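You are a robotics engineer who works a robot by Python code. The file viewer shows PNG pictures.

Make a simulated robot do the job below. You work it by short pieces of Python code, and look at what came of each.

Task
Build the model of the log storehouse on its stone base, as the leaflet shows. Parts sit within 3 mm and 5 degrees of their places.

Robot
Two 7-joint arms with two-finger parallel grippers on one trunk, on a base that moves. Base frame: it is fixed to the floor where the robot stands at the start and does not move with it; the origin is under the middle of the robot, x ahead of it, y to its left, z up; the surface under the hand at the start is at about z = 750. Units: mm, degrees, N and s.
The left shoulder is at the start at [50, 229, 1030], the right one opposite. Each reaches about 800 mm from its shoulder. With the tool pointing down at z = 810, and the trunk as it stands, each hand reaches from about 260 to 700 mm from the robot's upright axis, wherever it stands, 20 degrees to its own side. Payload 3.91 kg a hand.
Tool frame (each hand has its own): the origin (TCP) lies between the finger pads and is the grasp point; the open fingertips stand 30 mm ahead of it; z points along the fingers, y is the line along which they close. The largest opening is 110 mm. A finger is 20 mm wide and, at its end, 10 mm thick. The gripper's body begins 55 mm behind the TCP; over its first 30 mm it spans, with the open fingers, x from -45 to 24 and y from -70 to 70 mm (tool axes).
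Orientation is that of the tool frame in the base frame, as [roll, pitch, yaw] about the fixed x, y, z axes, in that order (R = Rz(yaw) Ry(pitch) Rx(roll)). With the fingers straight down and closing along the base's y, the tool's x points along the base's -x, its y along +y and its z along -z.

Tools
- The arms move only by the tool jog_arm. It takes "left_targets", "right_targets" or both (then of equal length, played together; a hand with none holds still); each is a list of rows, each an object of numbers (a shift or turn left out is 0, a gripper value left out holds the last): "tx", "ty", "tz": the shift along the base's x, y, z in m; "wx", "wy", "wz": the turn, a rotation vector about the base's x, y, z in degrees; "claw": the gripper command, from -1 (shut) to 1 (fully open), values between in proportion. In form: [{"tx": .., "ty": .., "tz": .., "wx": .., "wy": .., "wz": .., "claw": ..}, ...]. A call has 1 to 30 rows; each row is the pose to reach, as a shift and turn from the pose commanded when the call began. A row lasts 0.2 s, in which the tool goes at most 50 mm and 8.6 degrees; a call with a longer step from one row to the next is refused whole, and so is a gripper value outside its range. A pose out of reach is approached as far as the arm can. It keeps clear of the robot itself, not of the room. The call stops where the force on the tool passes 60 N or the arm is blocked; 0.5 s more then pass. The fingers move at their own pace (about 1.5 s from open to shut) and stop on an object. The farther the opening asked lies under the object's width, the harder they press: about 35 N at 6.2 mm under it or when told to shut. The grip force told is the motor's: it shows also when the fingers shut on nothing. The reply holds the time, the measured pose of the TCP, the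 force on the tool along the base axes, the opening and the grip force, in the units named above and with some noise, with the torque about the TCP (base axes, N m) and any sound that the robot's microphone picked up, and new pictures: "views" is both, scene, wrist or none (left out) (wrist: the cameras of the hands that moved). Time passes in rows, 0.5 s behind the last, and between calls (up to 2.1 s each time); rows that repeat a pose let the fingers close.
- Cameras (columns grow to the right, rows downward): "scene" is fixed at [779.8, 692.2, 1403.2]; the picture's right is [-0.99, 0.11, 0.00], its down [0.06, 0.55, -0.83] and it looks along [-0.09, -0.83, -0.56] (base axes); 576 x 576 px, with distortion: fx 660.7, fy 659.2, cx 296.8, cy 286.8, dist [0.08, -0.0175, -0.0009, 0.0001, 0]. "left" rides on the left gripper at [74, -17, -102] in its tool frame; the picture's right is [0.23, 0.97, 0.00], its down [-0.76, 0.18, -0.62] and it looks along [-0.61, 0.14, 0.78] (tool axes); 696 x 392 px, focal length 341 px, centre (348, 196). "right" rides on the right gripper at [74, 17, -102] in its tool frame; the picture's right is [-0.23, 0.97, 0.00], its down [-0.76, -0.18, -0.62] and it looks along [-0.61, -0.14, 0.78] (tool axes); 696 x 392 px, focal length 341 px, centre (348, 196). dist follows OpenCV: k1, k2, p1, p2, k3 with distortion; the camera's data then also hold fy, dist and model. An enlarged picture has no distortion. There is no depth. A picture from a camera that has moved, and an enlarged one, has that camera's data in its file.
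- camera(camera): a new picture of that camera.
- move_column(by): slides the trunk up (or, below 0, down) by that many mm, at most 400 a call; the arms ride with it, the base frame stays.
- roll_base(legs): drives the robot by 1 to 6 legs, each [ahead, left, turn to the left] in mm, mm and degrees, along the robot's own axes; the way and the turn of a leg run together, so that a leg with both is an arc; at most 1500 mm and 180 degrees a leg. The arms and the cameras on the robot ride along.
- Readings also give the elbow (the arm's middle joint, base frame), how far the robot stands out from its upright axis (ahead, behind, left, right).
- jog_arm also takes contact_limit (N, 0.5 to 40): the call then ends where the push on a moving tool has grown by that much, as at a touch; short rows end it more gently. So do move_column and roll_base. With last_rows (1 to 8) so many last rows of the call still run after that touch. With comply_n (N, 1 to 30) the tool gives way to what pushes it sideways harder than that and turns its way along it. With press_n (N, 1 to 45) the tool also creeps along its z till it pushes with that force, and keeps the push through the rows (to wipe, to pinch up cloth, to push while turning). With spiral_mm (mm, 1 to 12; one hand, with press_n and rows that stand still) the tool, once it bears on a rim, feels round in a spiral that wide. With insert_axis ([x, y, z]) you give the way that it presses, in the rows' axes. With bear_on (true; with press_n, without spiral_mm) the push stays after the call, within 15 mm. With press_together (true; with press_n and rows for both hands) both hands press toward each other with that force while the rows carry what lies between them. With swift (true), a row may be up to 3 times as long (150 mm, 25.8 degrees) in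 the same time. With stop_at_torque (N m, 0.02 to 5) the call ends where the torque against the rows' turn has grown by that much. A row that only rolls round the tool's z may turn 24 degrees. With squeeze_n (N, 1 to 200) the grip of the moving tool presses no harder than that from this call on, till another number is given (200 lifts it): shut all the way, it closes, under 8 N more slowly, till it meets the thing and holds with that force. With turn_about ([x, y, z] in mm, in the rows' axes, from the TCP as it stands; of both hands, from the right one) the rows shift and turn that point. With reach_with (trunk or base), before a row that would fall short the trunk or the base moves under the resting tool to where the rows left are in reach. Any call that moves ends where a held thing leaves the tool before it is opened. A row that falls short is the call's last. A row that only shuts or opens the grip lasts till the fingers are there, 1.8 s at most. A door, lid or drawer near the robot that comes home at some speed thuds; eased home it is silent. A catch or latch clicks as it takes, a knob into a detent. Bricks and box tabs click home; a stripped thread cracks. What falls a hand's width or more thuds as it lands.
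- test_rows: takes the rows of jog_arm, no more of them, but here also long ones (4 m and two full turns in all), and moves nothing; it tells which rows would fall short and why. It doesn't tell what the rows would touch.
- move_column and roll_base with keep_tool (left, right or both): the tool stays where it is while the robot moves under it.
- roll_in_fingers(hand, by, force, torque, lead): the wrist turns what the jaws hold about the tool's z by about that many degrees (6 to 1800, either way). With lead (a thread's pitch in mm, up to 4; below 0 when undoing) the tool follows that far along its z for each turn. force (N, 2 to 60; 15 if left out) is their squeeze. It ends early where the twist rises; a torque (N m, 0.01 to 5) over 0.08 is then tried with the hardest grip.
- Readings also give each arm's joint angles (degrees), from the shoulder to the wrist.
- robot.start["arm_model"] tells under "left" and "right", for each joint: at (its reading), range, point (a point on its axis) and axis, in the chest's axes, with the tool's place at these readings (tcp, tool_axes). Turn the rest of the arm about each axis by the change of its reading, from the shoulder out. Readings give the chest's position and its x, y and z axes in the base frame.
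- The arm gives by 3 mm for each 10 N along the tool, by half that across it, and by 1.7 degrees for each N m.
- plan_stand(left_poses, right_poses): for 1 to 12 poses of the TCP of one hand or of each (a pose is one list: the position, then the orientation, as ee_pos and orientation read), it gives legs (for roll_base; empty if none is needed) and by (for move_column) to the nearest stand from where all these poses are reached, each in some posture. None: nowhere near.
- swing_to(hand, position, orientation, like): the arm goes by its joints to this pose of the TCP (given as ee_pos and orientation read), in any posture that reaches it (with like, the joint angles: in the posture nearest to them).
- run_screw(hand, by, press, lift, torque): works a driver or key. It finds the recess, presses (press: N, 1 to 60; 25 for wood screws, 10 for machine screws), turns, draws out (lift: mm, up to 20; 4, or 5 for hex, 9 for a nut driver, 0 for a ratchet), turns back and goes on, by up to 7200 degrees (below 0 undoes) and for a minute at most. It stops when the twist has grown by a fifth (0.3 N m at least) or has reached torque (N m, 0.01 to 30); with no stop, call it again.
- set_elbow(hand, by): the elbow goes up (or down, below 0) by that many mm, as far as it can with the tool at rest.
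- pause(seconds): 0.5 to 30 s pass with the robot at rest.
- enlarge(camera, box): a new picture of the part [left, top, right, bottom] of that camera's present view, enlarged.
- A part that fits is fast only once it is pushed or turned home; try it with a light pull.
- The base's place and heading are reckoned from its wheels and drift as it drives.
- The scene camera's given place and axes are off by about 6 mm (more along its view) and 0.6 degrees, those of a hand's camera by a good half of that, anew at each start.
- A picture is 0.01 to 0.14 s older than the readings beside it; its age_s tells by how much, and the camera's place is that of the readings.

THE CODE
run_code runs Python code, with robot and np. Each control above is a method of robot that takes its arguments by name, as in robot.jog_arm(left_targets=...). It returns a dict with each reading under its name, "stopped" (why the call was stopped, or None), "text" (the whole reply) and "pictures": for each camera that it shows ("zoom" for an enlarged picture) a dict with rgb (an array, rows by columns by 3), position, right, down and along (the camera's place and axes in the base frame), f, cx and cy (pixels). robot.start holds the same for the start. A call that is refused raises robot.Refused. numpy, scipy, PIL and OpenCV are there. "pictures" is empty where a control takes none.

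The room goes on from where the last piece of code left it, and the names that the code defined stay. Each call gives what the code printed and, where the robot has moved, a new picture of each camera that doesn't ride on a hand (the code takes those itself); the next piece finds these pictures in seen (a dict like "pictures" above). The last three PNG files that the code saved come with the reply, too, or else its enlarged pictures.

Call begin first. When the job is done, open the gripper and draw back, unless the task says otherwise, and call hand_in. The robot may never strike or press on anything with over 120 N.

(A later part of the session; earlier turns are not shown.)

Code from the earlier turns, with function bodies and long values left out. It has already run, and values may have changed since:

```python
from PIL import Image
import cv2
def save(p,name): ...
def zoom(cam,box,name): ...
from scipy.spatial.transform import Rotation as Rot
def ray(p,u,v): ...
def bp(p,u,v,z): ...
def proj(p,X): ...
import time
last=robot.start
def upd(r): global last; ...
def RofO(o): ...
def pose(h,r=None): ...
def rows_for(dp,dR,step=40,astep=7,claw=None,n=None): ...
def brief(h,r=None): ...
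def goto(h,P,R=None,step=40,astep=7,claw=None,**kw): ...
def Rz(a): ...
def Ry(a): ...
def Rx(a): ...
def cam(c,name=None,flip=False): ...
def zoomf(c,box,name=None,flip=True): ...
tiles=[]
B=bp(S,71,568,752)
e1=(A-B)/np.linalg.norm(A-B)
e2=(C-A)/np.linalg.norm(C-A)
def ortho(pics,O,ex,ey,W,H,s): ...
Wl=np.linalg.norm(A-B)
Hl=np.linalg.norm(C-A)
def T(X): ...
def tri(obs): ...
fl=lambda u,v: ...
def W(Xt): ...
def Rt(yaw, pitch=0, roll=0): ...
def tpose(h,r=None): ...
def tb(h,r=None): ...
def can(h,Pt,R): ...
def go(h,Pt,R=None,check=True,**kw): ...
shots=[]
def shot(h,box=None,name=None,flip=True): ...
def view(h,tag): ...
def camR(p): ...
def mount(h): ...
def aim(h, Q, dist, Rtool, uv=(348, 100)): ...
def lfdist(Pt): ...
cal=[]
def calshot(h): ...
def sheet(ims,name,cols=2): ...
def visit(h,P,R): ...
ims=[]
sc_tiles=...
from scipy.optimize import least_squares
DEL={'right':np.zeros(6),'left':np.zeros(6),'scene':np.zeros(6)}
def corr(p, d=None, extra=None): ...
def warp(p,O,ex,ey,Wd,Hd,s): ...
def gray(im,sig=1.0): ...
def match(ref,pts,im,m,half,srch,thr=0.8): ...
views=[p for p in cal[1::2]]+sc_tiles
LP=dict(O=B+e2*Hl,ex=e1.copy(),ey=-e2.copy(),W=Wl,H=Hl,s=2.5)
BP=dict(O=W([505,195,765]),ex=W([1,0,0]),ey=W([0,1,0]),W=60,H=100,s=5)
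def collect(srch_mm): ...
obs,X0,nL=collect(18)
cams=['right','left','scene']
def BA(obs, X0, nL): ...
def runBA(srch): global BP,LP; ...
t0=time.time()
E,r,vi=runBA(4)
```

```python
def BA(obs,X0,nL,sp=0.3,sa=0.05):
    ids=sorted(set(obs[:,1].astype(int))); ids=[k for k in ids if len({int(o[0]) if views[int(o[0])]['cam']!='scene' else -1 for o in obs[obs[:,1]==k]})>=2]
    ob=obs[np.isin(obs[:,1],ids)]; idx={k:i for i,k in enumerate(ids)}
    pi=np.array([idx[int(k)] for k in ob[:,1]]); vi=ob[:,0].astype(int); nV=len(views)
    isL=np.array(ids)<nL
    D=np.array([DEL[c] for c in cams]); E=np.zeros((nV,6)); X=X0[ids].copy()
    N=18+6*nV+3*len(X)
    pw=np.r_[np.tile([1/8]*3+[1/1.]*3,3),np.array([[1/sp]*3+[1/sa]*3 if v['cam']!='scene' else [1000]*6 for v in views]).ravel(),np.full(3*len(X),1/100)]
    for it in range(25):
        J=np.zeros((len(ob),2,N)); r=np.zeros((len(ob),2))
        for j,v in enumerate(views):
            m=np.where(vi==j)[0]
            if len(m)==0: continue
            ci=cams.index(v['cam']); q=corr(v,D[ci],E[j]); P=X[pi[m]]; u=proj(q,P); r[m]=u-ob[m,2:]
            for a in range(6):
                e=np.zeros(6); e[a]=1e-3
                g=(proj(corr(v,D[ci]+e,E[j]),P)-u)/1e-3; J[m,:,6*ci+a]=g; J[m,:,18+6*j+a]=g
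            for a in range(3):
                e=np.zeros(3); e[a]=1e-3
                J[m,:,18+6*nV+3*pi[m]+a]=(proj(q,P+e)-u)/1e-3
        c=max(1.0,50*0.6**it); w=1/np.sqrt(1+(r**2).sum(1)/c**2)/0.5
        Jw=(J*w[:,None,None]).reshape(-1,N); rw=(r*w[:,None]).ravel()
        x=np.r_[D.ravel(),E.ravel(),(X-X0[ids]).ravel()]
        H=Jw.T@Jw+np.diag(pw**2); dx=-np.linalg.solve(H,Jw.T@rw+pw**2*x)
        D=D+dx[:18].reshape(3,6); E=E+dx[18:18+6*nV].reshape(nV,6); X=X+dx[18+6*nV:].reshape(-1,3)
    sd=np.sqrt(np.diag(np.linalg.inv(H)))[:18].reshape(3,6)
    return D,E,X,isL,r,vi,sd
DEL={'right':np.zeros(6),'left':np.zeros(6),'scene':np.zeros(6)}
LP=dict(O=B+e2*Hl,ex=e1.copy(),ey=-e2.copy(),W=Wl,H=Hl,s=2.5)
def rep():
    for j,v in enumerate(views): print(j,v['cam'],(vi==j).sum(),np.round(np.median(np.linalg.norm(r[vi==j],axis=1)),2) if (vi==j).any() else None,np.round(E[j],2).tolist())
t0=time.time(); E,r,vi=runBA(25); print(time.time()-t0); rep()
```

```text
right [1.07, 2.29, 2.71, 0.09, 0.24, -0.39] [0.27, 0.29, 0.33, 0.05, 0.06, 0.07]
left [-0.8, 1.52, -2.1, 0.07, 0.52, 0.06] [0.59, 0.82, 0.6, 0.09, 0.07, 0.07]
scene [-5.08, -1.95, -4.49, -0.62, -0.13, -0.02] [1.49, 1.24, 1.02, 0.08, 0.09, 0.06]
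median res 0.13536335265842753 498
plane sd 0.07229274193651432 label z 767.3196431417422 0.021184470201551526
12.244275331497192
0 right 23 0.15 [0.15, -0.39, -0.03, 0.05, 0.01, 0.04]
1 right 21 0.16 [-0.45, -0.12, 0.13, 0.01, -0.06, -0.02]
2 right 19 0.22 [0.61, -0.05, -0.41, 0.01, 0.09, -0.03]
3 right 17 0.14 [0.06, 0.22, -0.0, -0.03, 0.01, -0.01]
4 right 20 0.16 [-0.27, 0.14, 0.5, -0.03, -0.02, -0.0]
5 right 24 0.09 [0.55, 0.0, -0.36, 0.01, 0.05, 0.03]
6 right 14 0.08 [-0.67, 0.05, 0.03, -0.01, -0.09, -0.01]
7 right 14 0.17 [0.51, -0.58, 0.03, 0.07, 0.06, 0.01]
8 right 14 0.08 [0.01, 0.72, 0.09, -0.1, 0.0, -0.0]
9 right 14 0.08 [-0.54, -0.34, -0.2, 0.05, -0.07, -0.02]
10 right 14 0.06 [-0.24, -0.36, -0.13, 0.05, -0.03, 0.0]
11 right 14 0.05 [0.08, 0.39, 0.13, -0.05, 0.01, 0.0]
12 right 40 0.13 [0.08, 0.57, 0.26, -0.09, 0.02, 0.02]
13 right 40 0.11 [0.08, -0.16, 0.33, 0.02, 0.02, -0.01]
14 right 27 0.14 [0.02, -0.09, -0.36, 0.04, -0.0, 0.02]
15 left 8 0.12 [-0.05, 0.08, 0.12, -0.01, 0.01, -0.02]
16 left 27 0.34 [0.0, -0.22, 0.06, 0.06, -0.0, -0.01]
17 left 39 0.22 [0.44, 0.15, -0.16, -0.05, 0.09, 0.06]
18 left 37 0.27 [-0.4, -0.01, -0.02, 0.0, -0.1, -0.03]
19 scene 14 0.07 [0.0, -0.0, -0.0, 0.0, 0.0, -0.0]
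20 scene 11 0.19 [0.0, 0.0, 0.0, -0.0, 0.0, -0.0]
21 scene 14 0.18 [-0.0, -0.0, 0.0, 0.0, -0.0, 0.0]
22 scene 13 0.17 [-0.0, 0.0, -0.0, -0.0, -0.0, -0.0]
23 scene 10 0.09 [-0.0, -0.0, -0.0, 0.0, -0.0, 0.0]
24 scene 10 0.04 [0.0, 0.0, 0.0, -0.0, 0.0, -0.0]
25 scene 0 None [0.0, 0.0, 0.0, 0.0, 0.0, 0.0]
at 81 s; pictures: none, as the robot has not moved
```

```python
E,r,vi=runBA(4)
EX={}
for j,v in enumerate(views):
    if v['cam']!='scene': v['extra']=E[j]; shots[v['id']-1]['extra']=E[j]
def C_(p):
    if isinstance(p,int): p=shots[p]
    return corr(p,None,p.get('extra'))
def triT(obs):
    X,e=tri([(C_(p),u,v) for p,u,v in obs]); return T(X),np.round(e,2)
def bpT(p,u,v,z): return T(bp(C_(p),u,v,z))
for p in shots: print(p['id'],p['cam'],T(p['position']).round(),round(p['f']),end=' | ')
# shots 8 (a), 10 (b), 12 (c) were shown flipped
print()
print('back sill, right inner notch top front', triT([(8,*fl(389,46)),(10,*fl(548,180)),(12,*fl(430,88))]))
print('floor corner back right', triT([(8,*fl(389,83)),(10,*fl(548,224)),(12,*fl(413,121))]))
print('floor corner back left', triT([(8,*fl(187,129)),(10,*fl(316,288)),(12,*fl(234,34))]))
```

```text
right [1.17, 2.3, 2.85, 0.1, 0.22, -0.4] [0.23, 0.27, 0.31, 0.05, 0.05, 0.06]
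left [-1.09, 1.15, -1.83, 0.04, 0.55, 0.06] [0.5, 0.77, 0.56, 0.08, 0.06, 0.07]
scene [-5.7, -2.0, -4.29, -0.62, -0.09, -0.02] [1.33, 1.11, 1.0, 0.07, 0.08, 0.05]
median res 0.12299464364933071 541
plane sd 0.062232385425595824 label z 767.3043862590089 0.02135917020774393
0 right [ 674. -112. 1073.] 341 | 1 right [ 746. -251. 1097.] 341 | 2 right [ 746. -251. 1097.] 681 | 3 right [ 743.  -33. 1094.] 341 | 4 right [ 743.  -33. 1094.] 681 | 5 right [570. -31. 940.] 341 | 6 right [570. -31. 940.] 681 | 7 right [ 526.  328. 1062.] 341 | 8 right [ 526.  328. 1062.] 681 | 9 right [485. 369. 978.] 341 | 10 right [485. 369. 978.] 681 | 11 right [ 556.  221. 1050.] 341 | 12 right [ 556.  221. 1050.] 681 | 13 right [ 606.  354. 1024.] 341 | 14 right [ 606.  354. 1024.] 681 | 15 right [ 604.  357. 1023.] 341 | 16 right [ 604.  357. 1023.] 681 | 17 right [ 604.  356. 1024.] 341 | 18 right [ 604.  356. 1024.] 681 | 19 right [ 606.  355. 1024.] 341 | 20 right [ 606.  355. 1024.] 681 | 21 right [ 604.  356. 1024.] 341 | 22 right [ 604.  356. 1024.] 681 | 23 right [ 604.  356. 1022.] 341 | 24 right [ 604.  356. 1022.] 681 | 25 right [ 653.  241. 1014.] 341 | 26 right [ 653.  241. 1014.] 681 | 27 right [ 635.  318. 1006.] 341 | 28 right [ 635.  318. 1006.] 681 | 29 right [ 574.  363. 1005.] 341 | 30 right [ 574.  363. 1005.] 681 | 31 right [ 492.  359. 1033.] 341 | 32 right [ 492.  359. 1033.] 681 | 33 right [ 450.  288. 1013.] 341 | 34 right [ 450.  288. 1013.] 681 | 35 right [ 456.  218. 1013.] 341 | 36 right [ 456.  218. 1013.] 681 | 37 right [ 611.  184. 1024.] 341 | 38 right [ 611.  184. 1024.] 681 | 39 right [471. 382. 927.] 341 | 40 right [471. 382. 927.] 681 | 41 right [ 561.  472. 1045.] 341 | 42 right [ 561.  472. 1045.] 681 | 43 left [ 359.  175. 1094.] 341 | 44 left [ 359.  175.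 1094.] 681 | 45 left [254. 264. 961.] 341 | 46 left [254. 264. 961.] 681 | 47 left [261. 401. 885.] 341 | 48 left [261. 401. 885.] 681 | 49 left [259. 268. 949.] 341 | 50 left [259. 268. 949.] 681 | 51 scene [ 367.  976. 1403.] 3966 | 52 scene [ 367.  976. 1403.] 3959 | 53 scene [ 367.  976. 1403.] 3966 | 54 scene [ 367.  976. 1403.] 3983 | 55 scene [ 367.  976. 1403.] 3963 | 56 scene [ 367.  976. 1403.] 3986 | 57 scene [ 367.  976. 1403.] 3983 | 
back sill, right inner notch top front (array([691. , 276.7, 813.2]), array([1.2, 2.1, 0.9]))
floor corner back right (array([682.5, 279.1, 798.3]), array([0.1, 0.1, 0.1]))
floor corner back left (array([677.6, 368.8, 799.1]), array([0.9, 0.3, 0.7]))
at 81 s; pictures: none, as the robot has not moved
```

```python
class Fr:
    # a frame in table axes: origin o, yaw a (deg)
    def __init__(s,o,a=0,R=None): s.o=np.array(o,float); s.a=a; s.R=Rz(a) if R is None else R
    def t(s,x): return s.o+s.R.apply(np.array(x,float))
    def w(s,x): return W(s.t(x))
    def wv(s,v): return W(s.R.apply(np.array(v,float)))
    def inv(s,xt): return s.R.inv().apply(np.array(xt,float)-s.o)
F0=Fr([0,0,0])
def plane_view(p,F,axis,val,r1,r2,s=5,grid=10,gain=1.0):
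    # axis 'z': top view, x up, y to the left (r1=x range, r2=y range); 'x': seen from the front (r1=z range,r2=y range); 'y': seen from the left (r1=z range, r2=x range, +x to the left)
    if axis=='z': O=[r1[1],r2[1],val]; ex=[0,-1,0]; ey=[-1,0,0]
    if axis=='x': O=[val,r2[1],r1[1]]; ex=[0,-1,0]; ey=[0,0,-1]
    if axis=='y': O=[r2[1],val,r1[1]]; ex=[-1,0,0]; ey=[0,0,-1]
    ps=p if isinstance(p,list) else [p]
    im=None
    for q in ps:
        i,m=warp(C_(q),F.w(O),F.wv(ex),F.wv(ey),r2[1]-r2[0],r1[1]-r1[0],s)
        if im is None: im=i
        else: im[m]=i[m]
    im=np.clip(255*(im/255.)**(1/gain),0,255).astype(np.uint8)
    if grid:
        ov=im.copy()
        for g in range(int(np.ceil(r2[0]/grid))*grid,int(r2[1])+1,grid):
            x=int(round((r2[1]-g)*s)); cv2.line(ov,(x,0),(x,im.shape[0]),(0,255,255),1)
        for g in range(int(np.ceil(r1[0]/grid))*grid,int(r1[1])+1,grid):
            y=int(round((r1[1]-g)*s)); cv2.line(ov,(0,y),(im.shape[1],y),(0,255,255),1)
        im=cv2.addWeighted(im,0.75,ov,0.25,0)
        for g in range(int(np.ceil(r2[0]/grid))*grid,int(r2[1])+1,grid):
            x=int(round((r2[1]-g)*s)); cv2.putText(im,str(g),(x-10,11),0,0.35,(255,255,255),1)
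        for g in range(int(np.ceil(r1[0]/grid))*grid,int(r1[1])+1,grid):
            y=int(round((r1[1]-g)*s)); cv2.putText(im,str(g),(0,y+4),0,0.35,(255,255,255),1)
    return im
def sv(im,name): Image.fromarray(im).save(name)
sv(plane_view(8,F0,'z',798.5,(550,720),(230,410)),'a.png')
sv(plane_view(34,F0,'z',767.3,(510,640),(200,380)),'b.png')
```

```text
at 81 s; pictures: a.png, b.png
```

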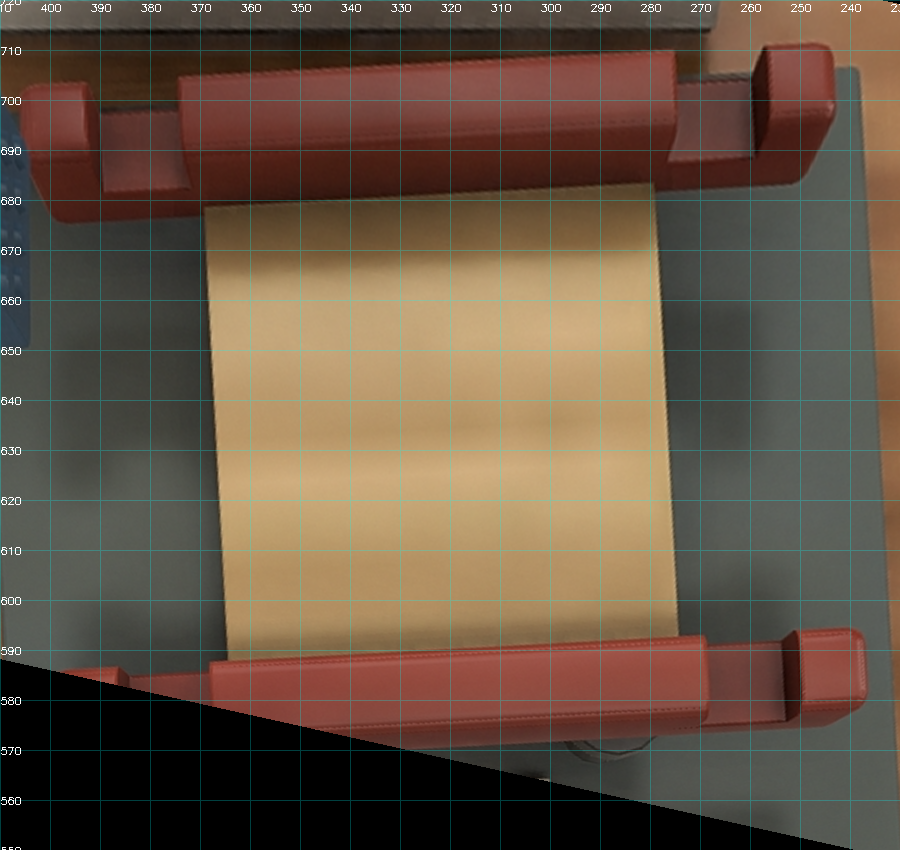

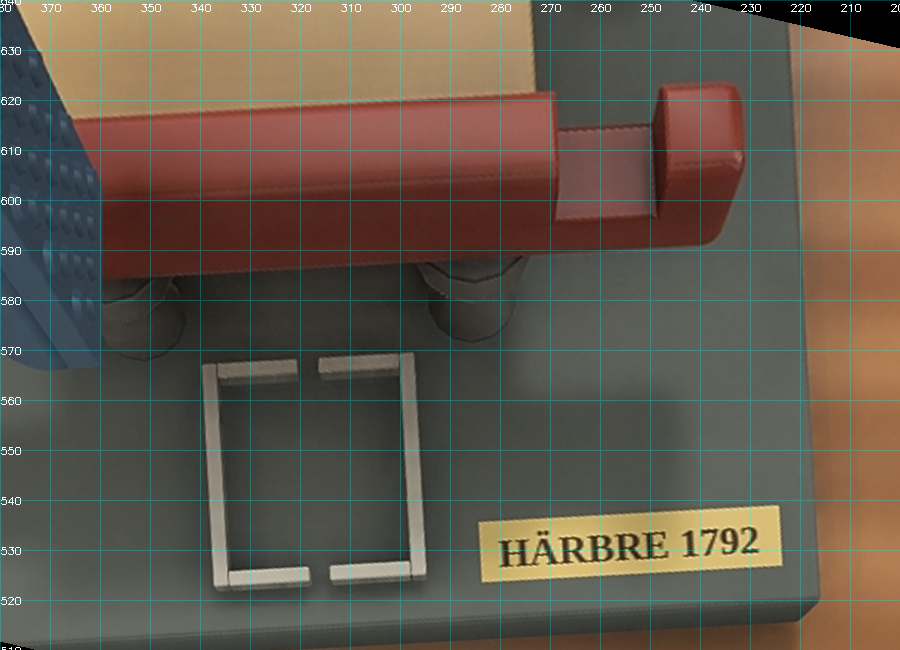

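```python
def rect_z(x0,x1,y0,y1,z): return [([x0,y0,z],[x1,y0,z]),([x1,y0,z],[x1,y1,z]),([x1,y1,z],[x0,y1,z]),([x0,y1,z],[x0,y0,z])]
def draw(p,segsT,color=(0,255,0),im=None,up=1):
    q=C_(p)
    if im is None: im=cv2.resize(q['rgb'],None,fx=up,fy=up,interpolation=cv2.INTER_CUBIC)
    for a,b in segsT:
        uv=(proj(q,W(np.array([a,b],float)))+0.5)*up-0.5
        if np.abs(uv).max()<1e4:
            cv2.line(im,tuple(np.round(uv[0]*16).astype(int).tolist()),tuple(np.round(uv[1]*16).astype(int).tolist()),color,1,cv2.LINE_AA,4)
    return im
def inF(F,segs): return [(F.t(a),F.t(b)) for a,b in segs]
from scipy.ndimage import map_coordinates
def prep(p):
    p=shots[p] if isinstance(p,int) else p
    if 'blur' not in p: p['blur']=cv2.GaussianBlur(np.log(p['rgb'].astype(np.float32)+25),(0,0),0.7)
    return p['blur']
def edgefit(fn,x0,pics,prior,srch=(8,5,3,2),thr=0.025,n=8,verbose=True,vis=None):
    # fn(x)-> list of segments (table axes); finds edges along normals and solves x
    x=np.array(x0,float); prior=np.array(prior,float); ts=(np.arange(n)+1)/(n+1)
    qs=[C_(p) for p in pics]
    def pts(x):
        S_=np.array(fn(x),float); return W((S_[:,None,0]*(1-ts[None,:,None])+S_[:,None,1]*ts[None,:,None]).reshape(-1,3)),W(np.repeat(S_[:,1]-S_[:,0],n,0))
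    for sr in srch:
        P,Dd=pts(x); Dd=Dd/np.linalg.norm(Dd,axis=1)[:,None]; meas=[]
        for p,q in zip(pics,qs):
            im=prep(p); h,w=im.shape[:2]
            u=proj(q,P); t=proj(q,P+Dd*0.5)-u; t/=np.linalg.norm(t,axis=1)[:,None]+1e-9; nn=np.c_[-t[:,1],t[:,0]]
            ok=(u[:,0]>sr+3)&(u[:,0]<w-sr-3)&(u[:,1]>sr+3)&(u[:,1]<h-sr-3)
            if vis is not None: ok&=vis(x,T(P),T(q['position']))
            idx=np.where(ok)[0]
            if len(idx)==0: meas.append((idx,None,None)); continue
            o=np.arange(-sr-1,sr+1.01,0.25); prof=0
            for tt in (-2,0,2):
                xy=u[idx,None]+nn[idx,None]*o[None,:,None]+t[idx,None]*tt
                prof=prof+np.stack([map_coordinates(im[...,c],[xy[...,1],xy[...,0]],order=1) for c in range(3)],-1)/3
            g=np.linalg.norm(prof[:,4:]-prof[:,:-4],axis=2); oo=o[2:-2]
            k=np.argmax(g*np.exp(-(oo/sr)**2*0.7),1); good=(g[np.arange(len(k)),k]>thr)&(k>0)&(k<len(oo)-1)
            for _ in range(3):
                k=np.clip(k,1,len(oo)-2); ar=np.arange(len(k)); k=k+np.argmax(np.stack([g[ar,k-1],g[ar,k],g[ar,k+1]],1),1)-1
            idx=idx[good]; meas.append((idx,u[idx]+nn[idx]*oo[k[good],None],nn[idx]))
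        def f(x):
            P,_=pts(x); r=[((proj(q,P[i])-m)*nn).sum(1) for q,(i,m,nn) in zip(qs,meas) if len(i)]
            return np.r_[np.concatenate(r),(x-x0)/prior]
        for it in range(6):
            r=f(x); J=np.stack([(f(x+np.eye(len(x))[a]*1e-3)-r)/1e-3 for a in range(len(x))],1)
            w=1/(1+(r/max(0.8,sr/3))**2); w[-len(x):]=1
            x=x-np.linalg.solve((J*w[:,None]).T@J,(J*w[:,None]).T@r)
    r=f(x)[:-len(x)]
    if verbose: print('fit',np.round(x,2).tolist(),'n',len(r),'med',round(float(np.median(np.abs(r))),2))
    return x
def boxvis(boxes,F,P,c,eps=0.4):
    # points P (table axes) not hidden by the boxes (in frame F)
    Pl=F.inv(P); cl=F.inv(c); d=cl-Pl; ok=np.ones(len(P),bool)
    for b in boxes:
        lo=np.array(b[0::2])+eps; hi=np.array(b[1::2])-eps
        t1=(lo-Pl)/(d+1e-12); t2=(hi-Pl)/(d+1e-12)
        tn=np.minimum(t1,t2).max(1); tf=np.maximum(t1,t2).min(1)
        ok&=~((tn<tf)&(tf>0)&(tn<1))
    return ok
def sillmodel(x):
    X,Y,a,hx,hy,th,nw,zn,zf,fw,zt=x; F=Fr([X,Y,0],a); s=[]
    for sx in(-1,1):
        for sy in(-1,1):
            s+=rect_z(sx*hx-th/2,sx*hx+th/2,sy*hy-nw/2,sy*hy+nw/2,zn)
            for e in(-1,1): s.append(([sx*hx-4,sy*hy+e*nw/2,zt],[sx*hx+4,sy*hy+e*nw/2,zt]))
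    s+=rect_z(-hx+th/2,hx-th/2,-fw,fw,zf)
    return inF(F,s)
def sillvis(x,P,c):
    X,Y,a,hx,hy,th,nw,zn,zf,fw,zt=x; bx=[]
    for sx in(-1,1):
        bx+=[(sx*hx-th/2,sx*hx+th/2,-76,76,790,zn),(sx*hx-th/2,sx*hx+th/2,-hy+nw/2,hy-nw/2,790,zt),(sx*hx-th/2,sx*hx+th/2,hy+nw/2,76,790,zt),(sx*hx-th/2,sx*hx+th/2,-76,-hy-nw/2,790,zt)]
    return boxvis(bx,Fr([X,Y,0],a),P,c)
sc_base=shot('scene',[220,290,370,440])
pics=[8,10,12,26,28,30,32,34,36,44,46,48,50]
xs=edgefit(sillmodel,[634.5,321.7,2.9,54,56,16,17,803,798.5,45,813],pics,[5]*11,vis=sillvis)
sheet([draw(p,sillmodel(xs)) for p in [8,12,30,34,46,48]],'a.png')
sv(draw(sc_base,sillmodel(xs),up=2),'b.png')
```

```text
fit [633.78, 321.78, 3.13, 54.87, 54.97, 15.37, 17.41, 805.0, 798.86, 45.07, 816.38] n 1436 med 0.42
at 81 s; pictures: a.png, b.png
```

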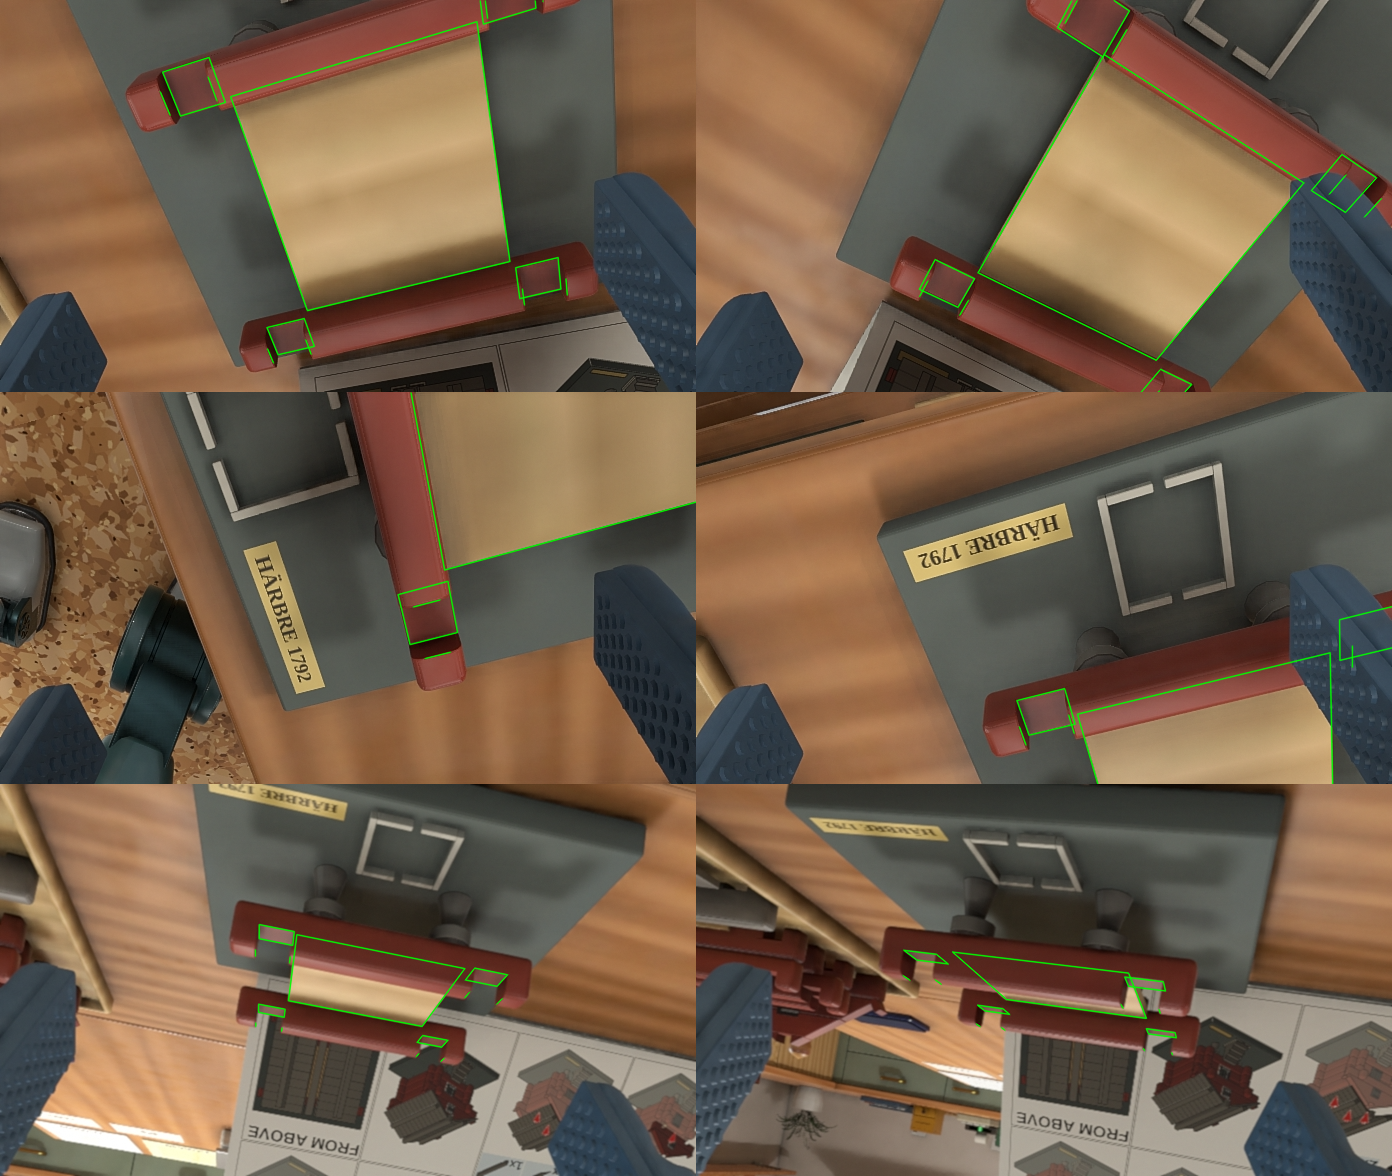

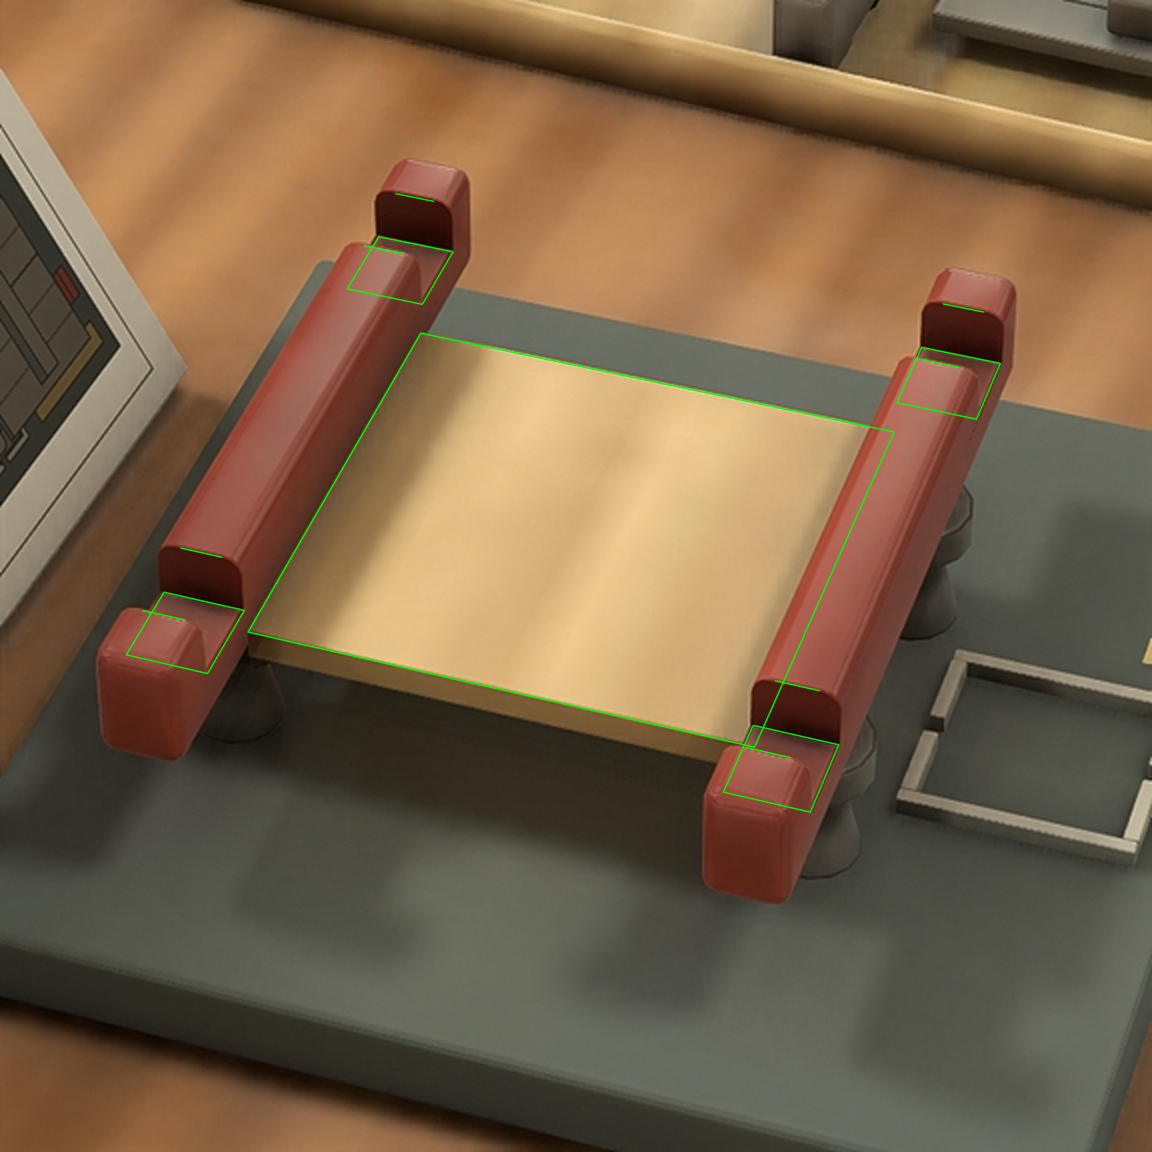

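```python
M=Fr([xs[0],xs[1],0],xs[2])
def snap(h,P,R,box=(180,0,528,196)):
    go(h,P,R); upd(robot.pause(seconds=0.5)); shot(h,None); b=shot(h,box); print(b['id'],end=' '); tb(h); return b['id']
ids=[]
for P,R in [([780,20,950],Rt(-90)),([860,20,950],Rt(-90)),([860,-200,950],Rt(-90)),([780,-200,950],Rt(-90))]:
    ids.append(snap('right',P,R))
sheet([shots[i]['rgb'] for i in ids],'a.png')
```

```text
60 right T [781.3  20.1 949.2] ypr [-89.9  -0.2  -0.1] F [-0.8 -0.2 -1.2] open 110.0 grip 0.0 J [ 78  94 -69 100 -88  98 -30] chz 1087.9 stop None
62 right T [859.5  19.3 951.6] ypr [-89.9   0.1   0.2] F [-0.7  0.4  0. ] open 110.0 grip 0.0 J [ 78  84 -68  77 -94 100 -43] chz 1091.2 stop None
64 right T [ 858.9 -198.9  948.9] ypr [-90.5  -0.    0. ] F [ 0.2  0.5 -0.2] open 110.0 grip 0.1 J [ 77 107 -72  71 -88  96 -71] chz 1083.9 stop None
66 right T [ 781.2 -199.6  948.7] ypr [-89.9  -0.1  -0.1] F [-0.9  0.3  0. ] open 110.0 grip 0.0 J [ 78 121 -76  93 -83  94 -63] chz 1083.9 stop None
at 88 s; pictures: scene, a.png
```

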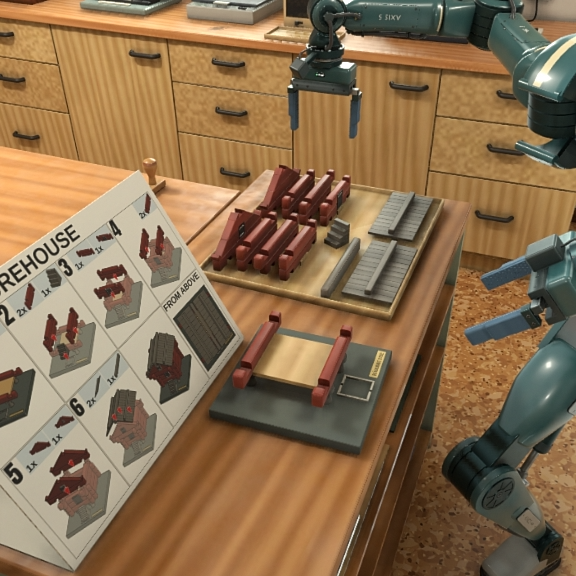

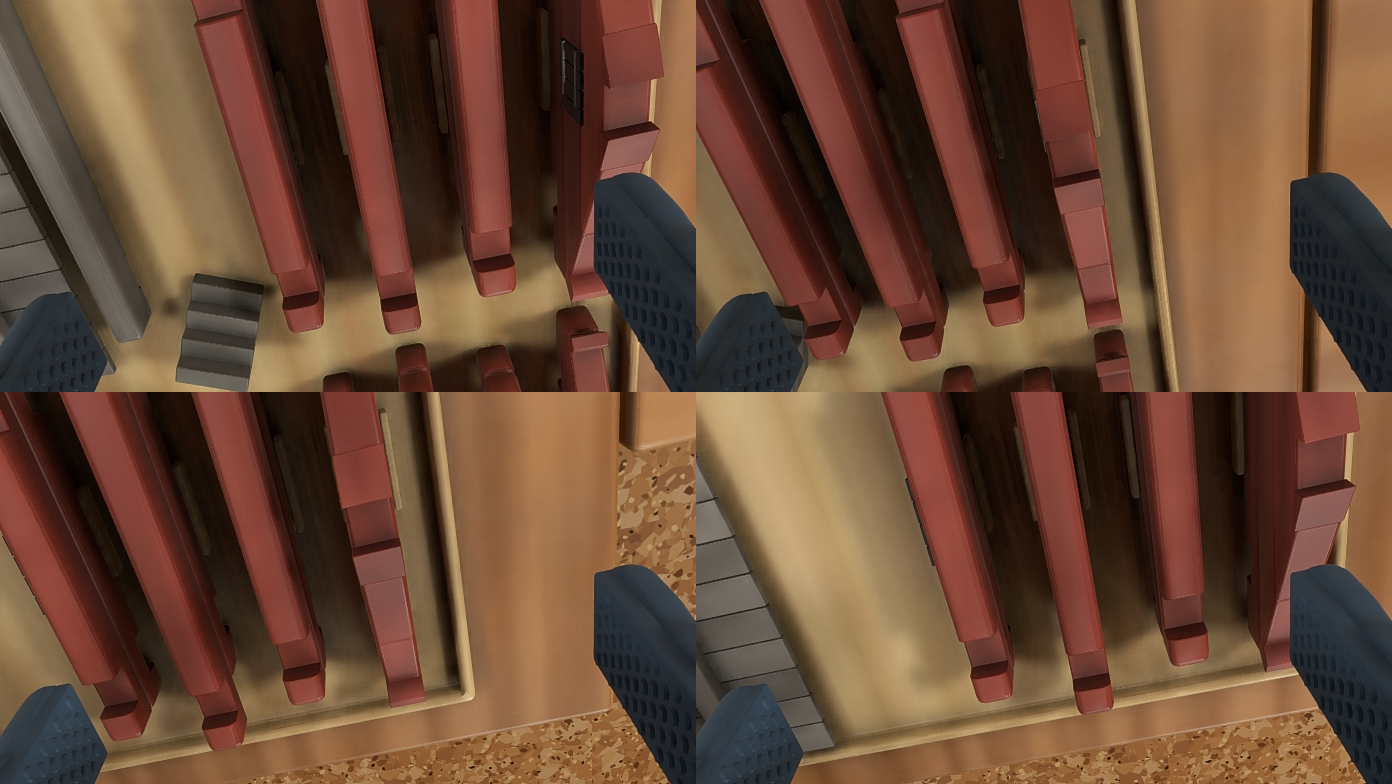

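```python
ids2=[]
for P,R in [([820,-150,960],Rt(-90)),([770,-215,950],Rt(-10)),([700,-215,900],Rt(-5,25)),([700,0,900],Rt(0,25)),([770,5,950],Rt(0)),([820,70,960],Rt(-90))]:
    try: ids2.append(snap('right',P,R))
    except RuntimeError as e: print(e)
sheet([shots[i]['rgb'][::-1,::-1] for i in ids2],'a.png')
```

```text
68 right T [ 819.3 -151.2  961.4] ypr [-89.9  -0.1  -0.1] F [-0.1  0.3  0.1] open 110.0 grip 0.1 J [ 77 110 -71  86 -86  97 -59] chz 1086.6 stop None
70 right T [ 771.1 -214.2  950.1] ypr [-10.    0.2   0.2] F [0.4 0.1 0. ] open 110.0 grip 0.1 J [  80  124  -76   94  -84   95 -144] chz 1080.1 stop None
right hand would fall short: row 4 (row 4: joint 2 at its end (1 is at the shoulder); short by 7.0 mm and 2.0 degrees; another posture of the arm reaches the last pose; with reach_with the robot looks for a place from which the rows are in reach)
72 right T [698.8   1.8 898.9] ypr [-0.1 24.7 -0.4] F [-0.2  0.4 -0.3] open 110.0 grip 0.1 J [  80  110  -86  137 -117   81  -95] chz 1088.9 stop None
74 right T [769.9   4.  949. ] ypr [0.3 0.2 0.3] F [ 0.5 -0.7 -0.1] open 110.0 grip 0.0 J [  84   98  -75  103  -87   98 -120] chz 1088.9 stop None
76 right T [820.5  69.9 961.1] ypr [-90.5  -0.    0.1] F [ 0.2 -0.2 -0.7] open 110.0 grip 0.1 J [ 82  81 -69  86 -92 103 -32] chz 1088.9 stop None
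at 100 s; pictures: scene, a.png
```

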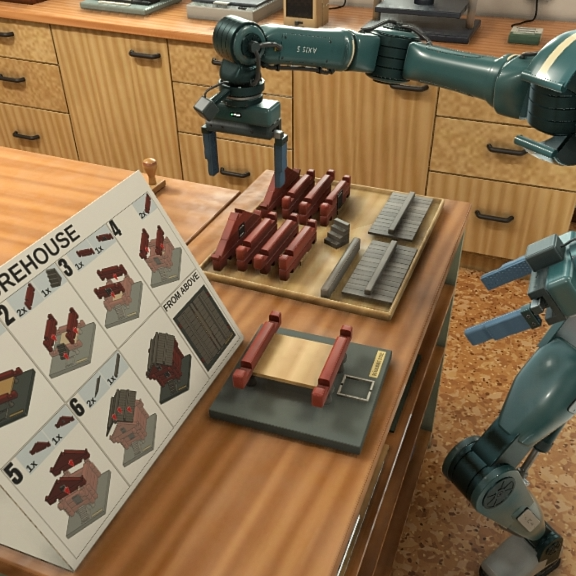

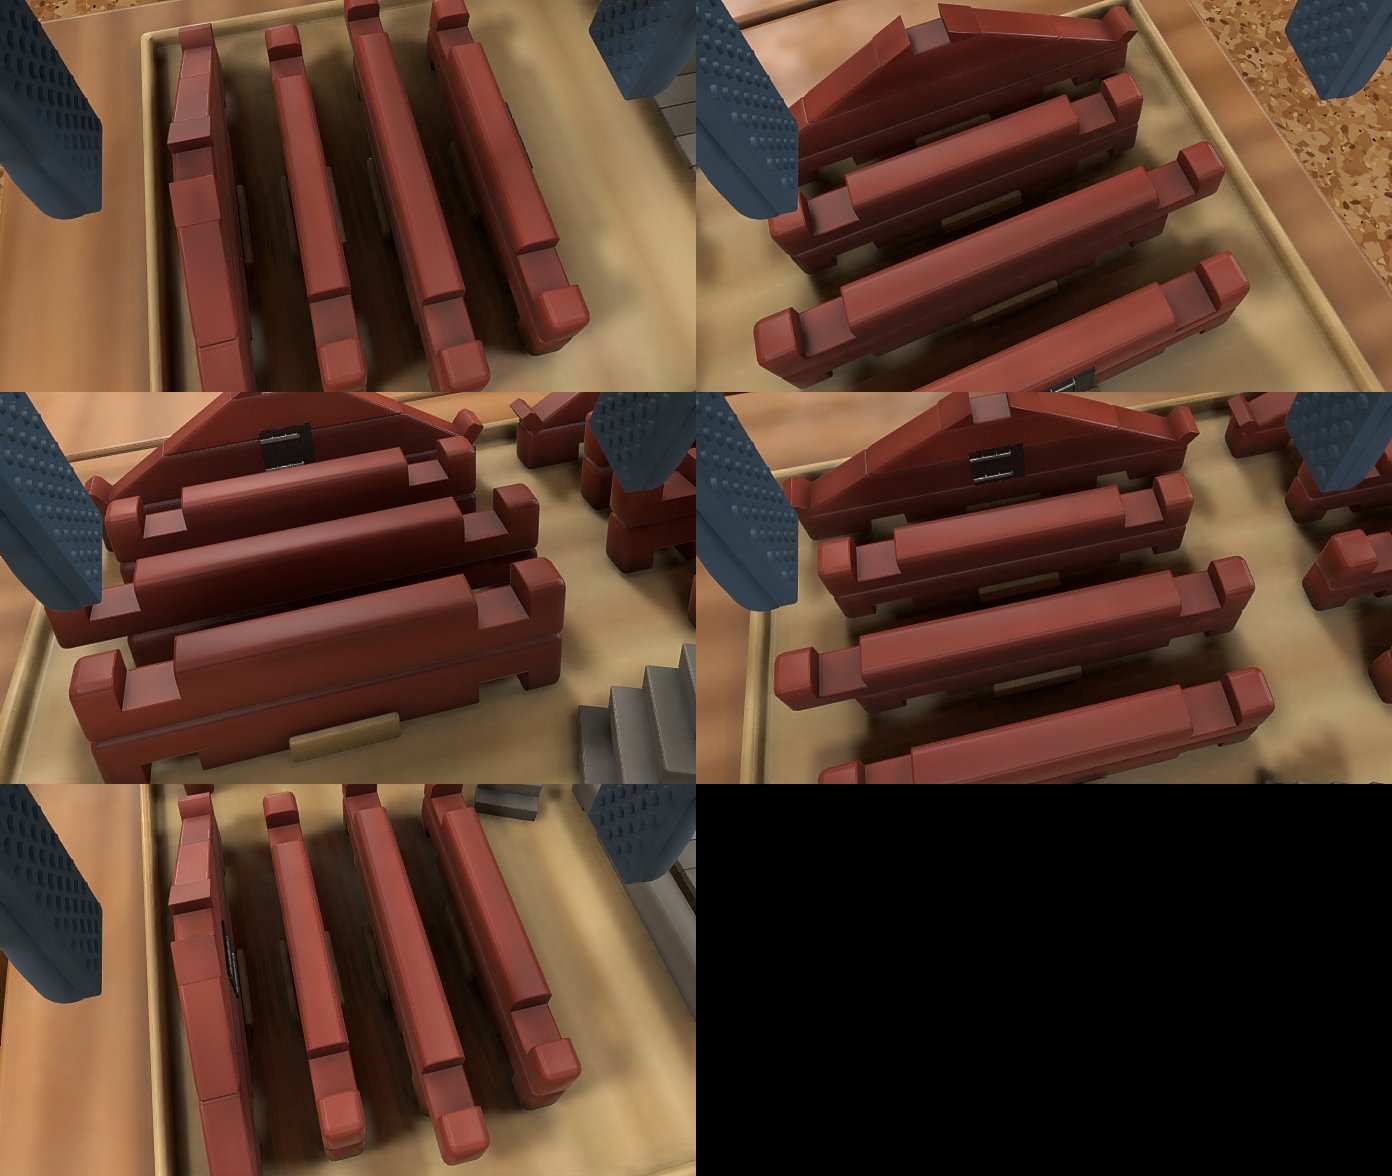

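```python
print(triT([(72,*fl(180,308)),(76,*fl(552,224))]))
sv(plane_view(74,F0,'z',790,(730,900),(-110,110),s=4),'a.png')
sv(plane_view(70,F0,'z',790,(730,900),(-330,-110),s=4),'b.png')
sv(plane_view(72,F0,'x',746,(745,830),(-100,100),s=5,gain=1.5),'c.png')
```

```text
(array([740.7,  59.3, 790.9]), array([1.9, 1.9]))
at 100 s; pictures: a.png, b.png, c.png
```

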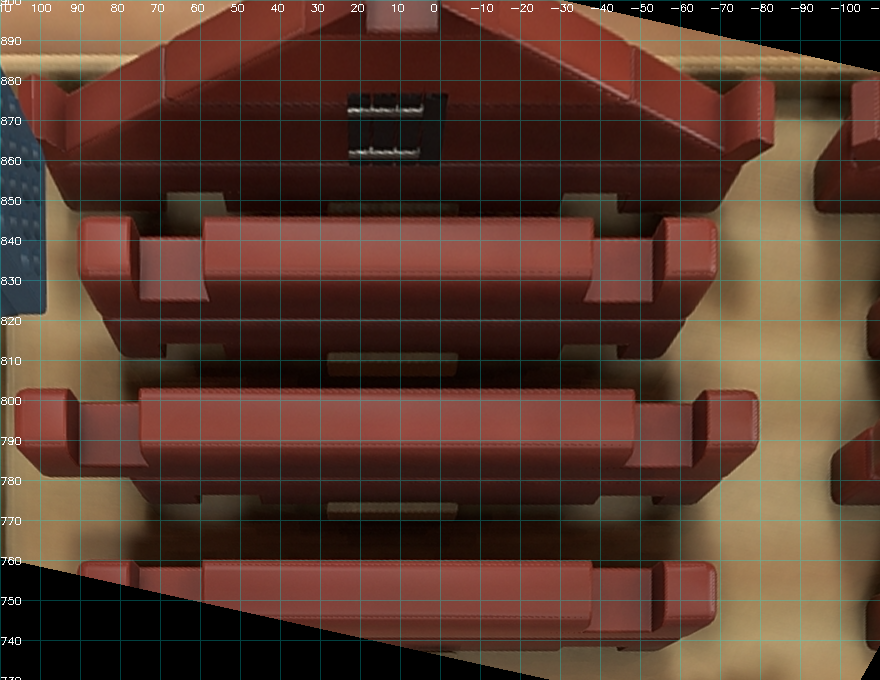

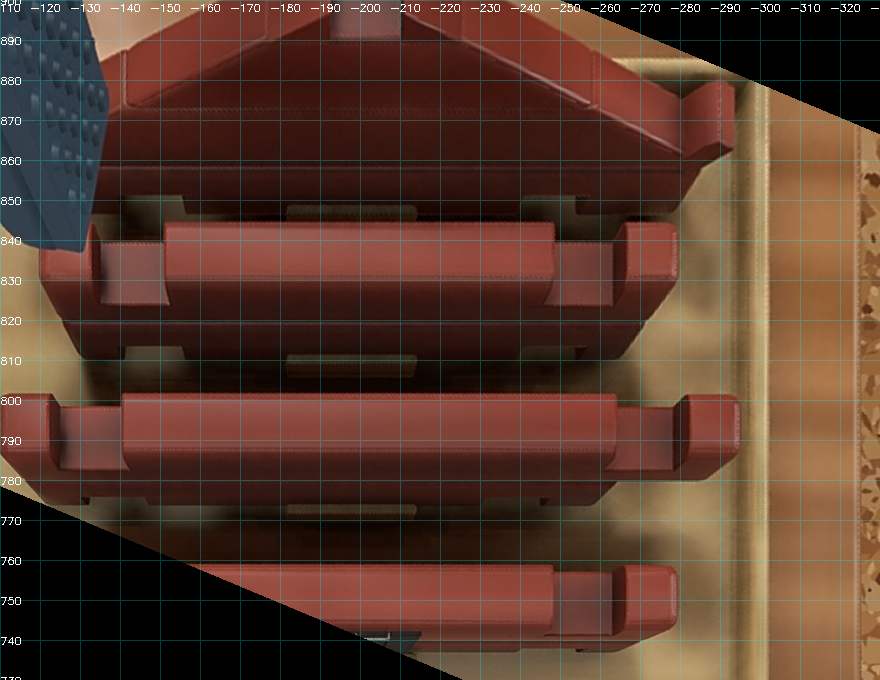

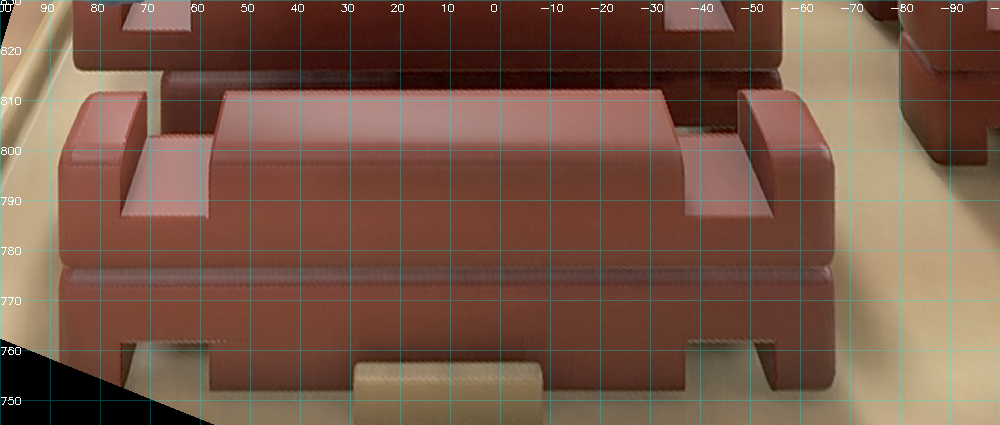

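```python
def wall_segs(th=15.4,nw=17.4,ext=0,H=48,nd=12,ndb=12,Lh=75):
    yt=[-55+min(ext,0),55+max(ext,0)]; s=[]
    for y in yt:
        s+=rect_z(-th/2,th/2,y-nw/2,y+nw/2,H-nd)
        for e in(-1,1):
            s.append(([-4,y+e*nw/2,H],[4,y+e*nw/2,H]))
            for sx in(-1,1): s.append(([sx*th/2,y+e*nw/2,H-nd],[sx*th/2,y+e*nw/2,H-4]))
    for y in(-55,55):
        for sx in(-1,1):
            s.append(([sx*th/2,y-nw/2,ndb],[sx*th/2,y+nw/2,ndb]))
            for e in(-1,1): s.append(([sx*th/2,y+e*nw/2,3],[sx*th/2,y+e*nw/2,ndb]))
    return s
def wall_boxes(th=15.4,nw=17.4,ext=0,H=48,nd=12,ndb=12,Lh=75):
    a,b=min(ext,0),max(ext,0); t=th/2
    return [(-t,t,-Lh,Lh,ndb,24),(-t,t,-Lh+a,Lh+b,24,H-nd),(-t,t,-55+a+nw/2,55+b-nw/2,24,H-1),(-t,t,-Lh+a,-55+a-nw/2,24,H-1),(-t,t,55+b+nw/2,Lh+b,24,H-1),
            (-t,t,-55+nw/2,55-nw/2,0,24),(-t,t,-Lh,-55-nw/2,0,24),(-t,t,55+nw/2,Lh,0,24)]
names=['w3','w2','w1','w6','w5','w4']; sg=[0,1,0,0,-1,0]
def allw(x):
    zb,th,nw,ext,H,nd=x[18:]; s=[]
    for i in range(6): s+=inF(Fr([x[3*i],x[3*i+1],zb],x[3*i+2]),wall_segs(th,nw,ext*sg[i],H,nd,nd))
    return s
def allvis(x,P,c):
    zb,th,nw,ext,H,nd=x[18:]; ok=np.ones(len(P),bool)
    for i in range(6): ok&=boxvis(wall_boxes(th,nw,ext*sg[i],H,nd,nd),Fr([x[3*i],x[3*i+1],zb],x[3*i+2]),P,c)
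    return ok
sc1=shot('scene',[205,195,325,295]); sc2=shot('scene',[255,155,360,240])
x0=[749.5,10.5,0, 791,-0.5,0, 833,10.5,0, 749,-199.5,0, 790.5,-188,0, 832,-199.5,0, 755,15.4,17.4,27,48,12]
pics=[2,4,6,60,62,64,66,68,70,72,74,76,sc1['id'],sc2['id']]
xw=edgefit(allw,x0,pics,[5]*24,vis=allvis,n=5)
sheet([draw(p,allw(xw)) for p in [68,70,72,74]],'a.png')
sheet([draw(sc1,allw(xw)),draw(sc2,allw(xw))],'b.png')
```

```text
fit [749.64, 12.4, -0.07, 790.71, 2.13, -0.11, 831.79, 11.93, -0.15, 748.81, -197.82, -0.37, 789.89, -188.32, -0.41, 831.08, -198.3, -0.21, 755.52, 15.25, 17.16, 24.15, 47.9, 11.71] n 3943 med 0.83
at 100 s; pictures: a.png, b.png
```

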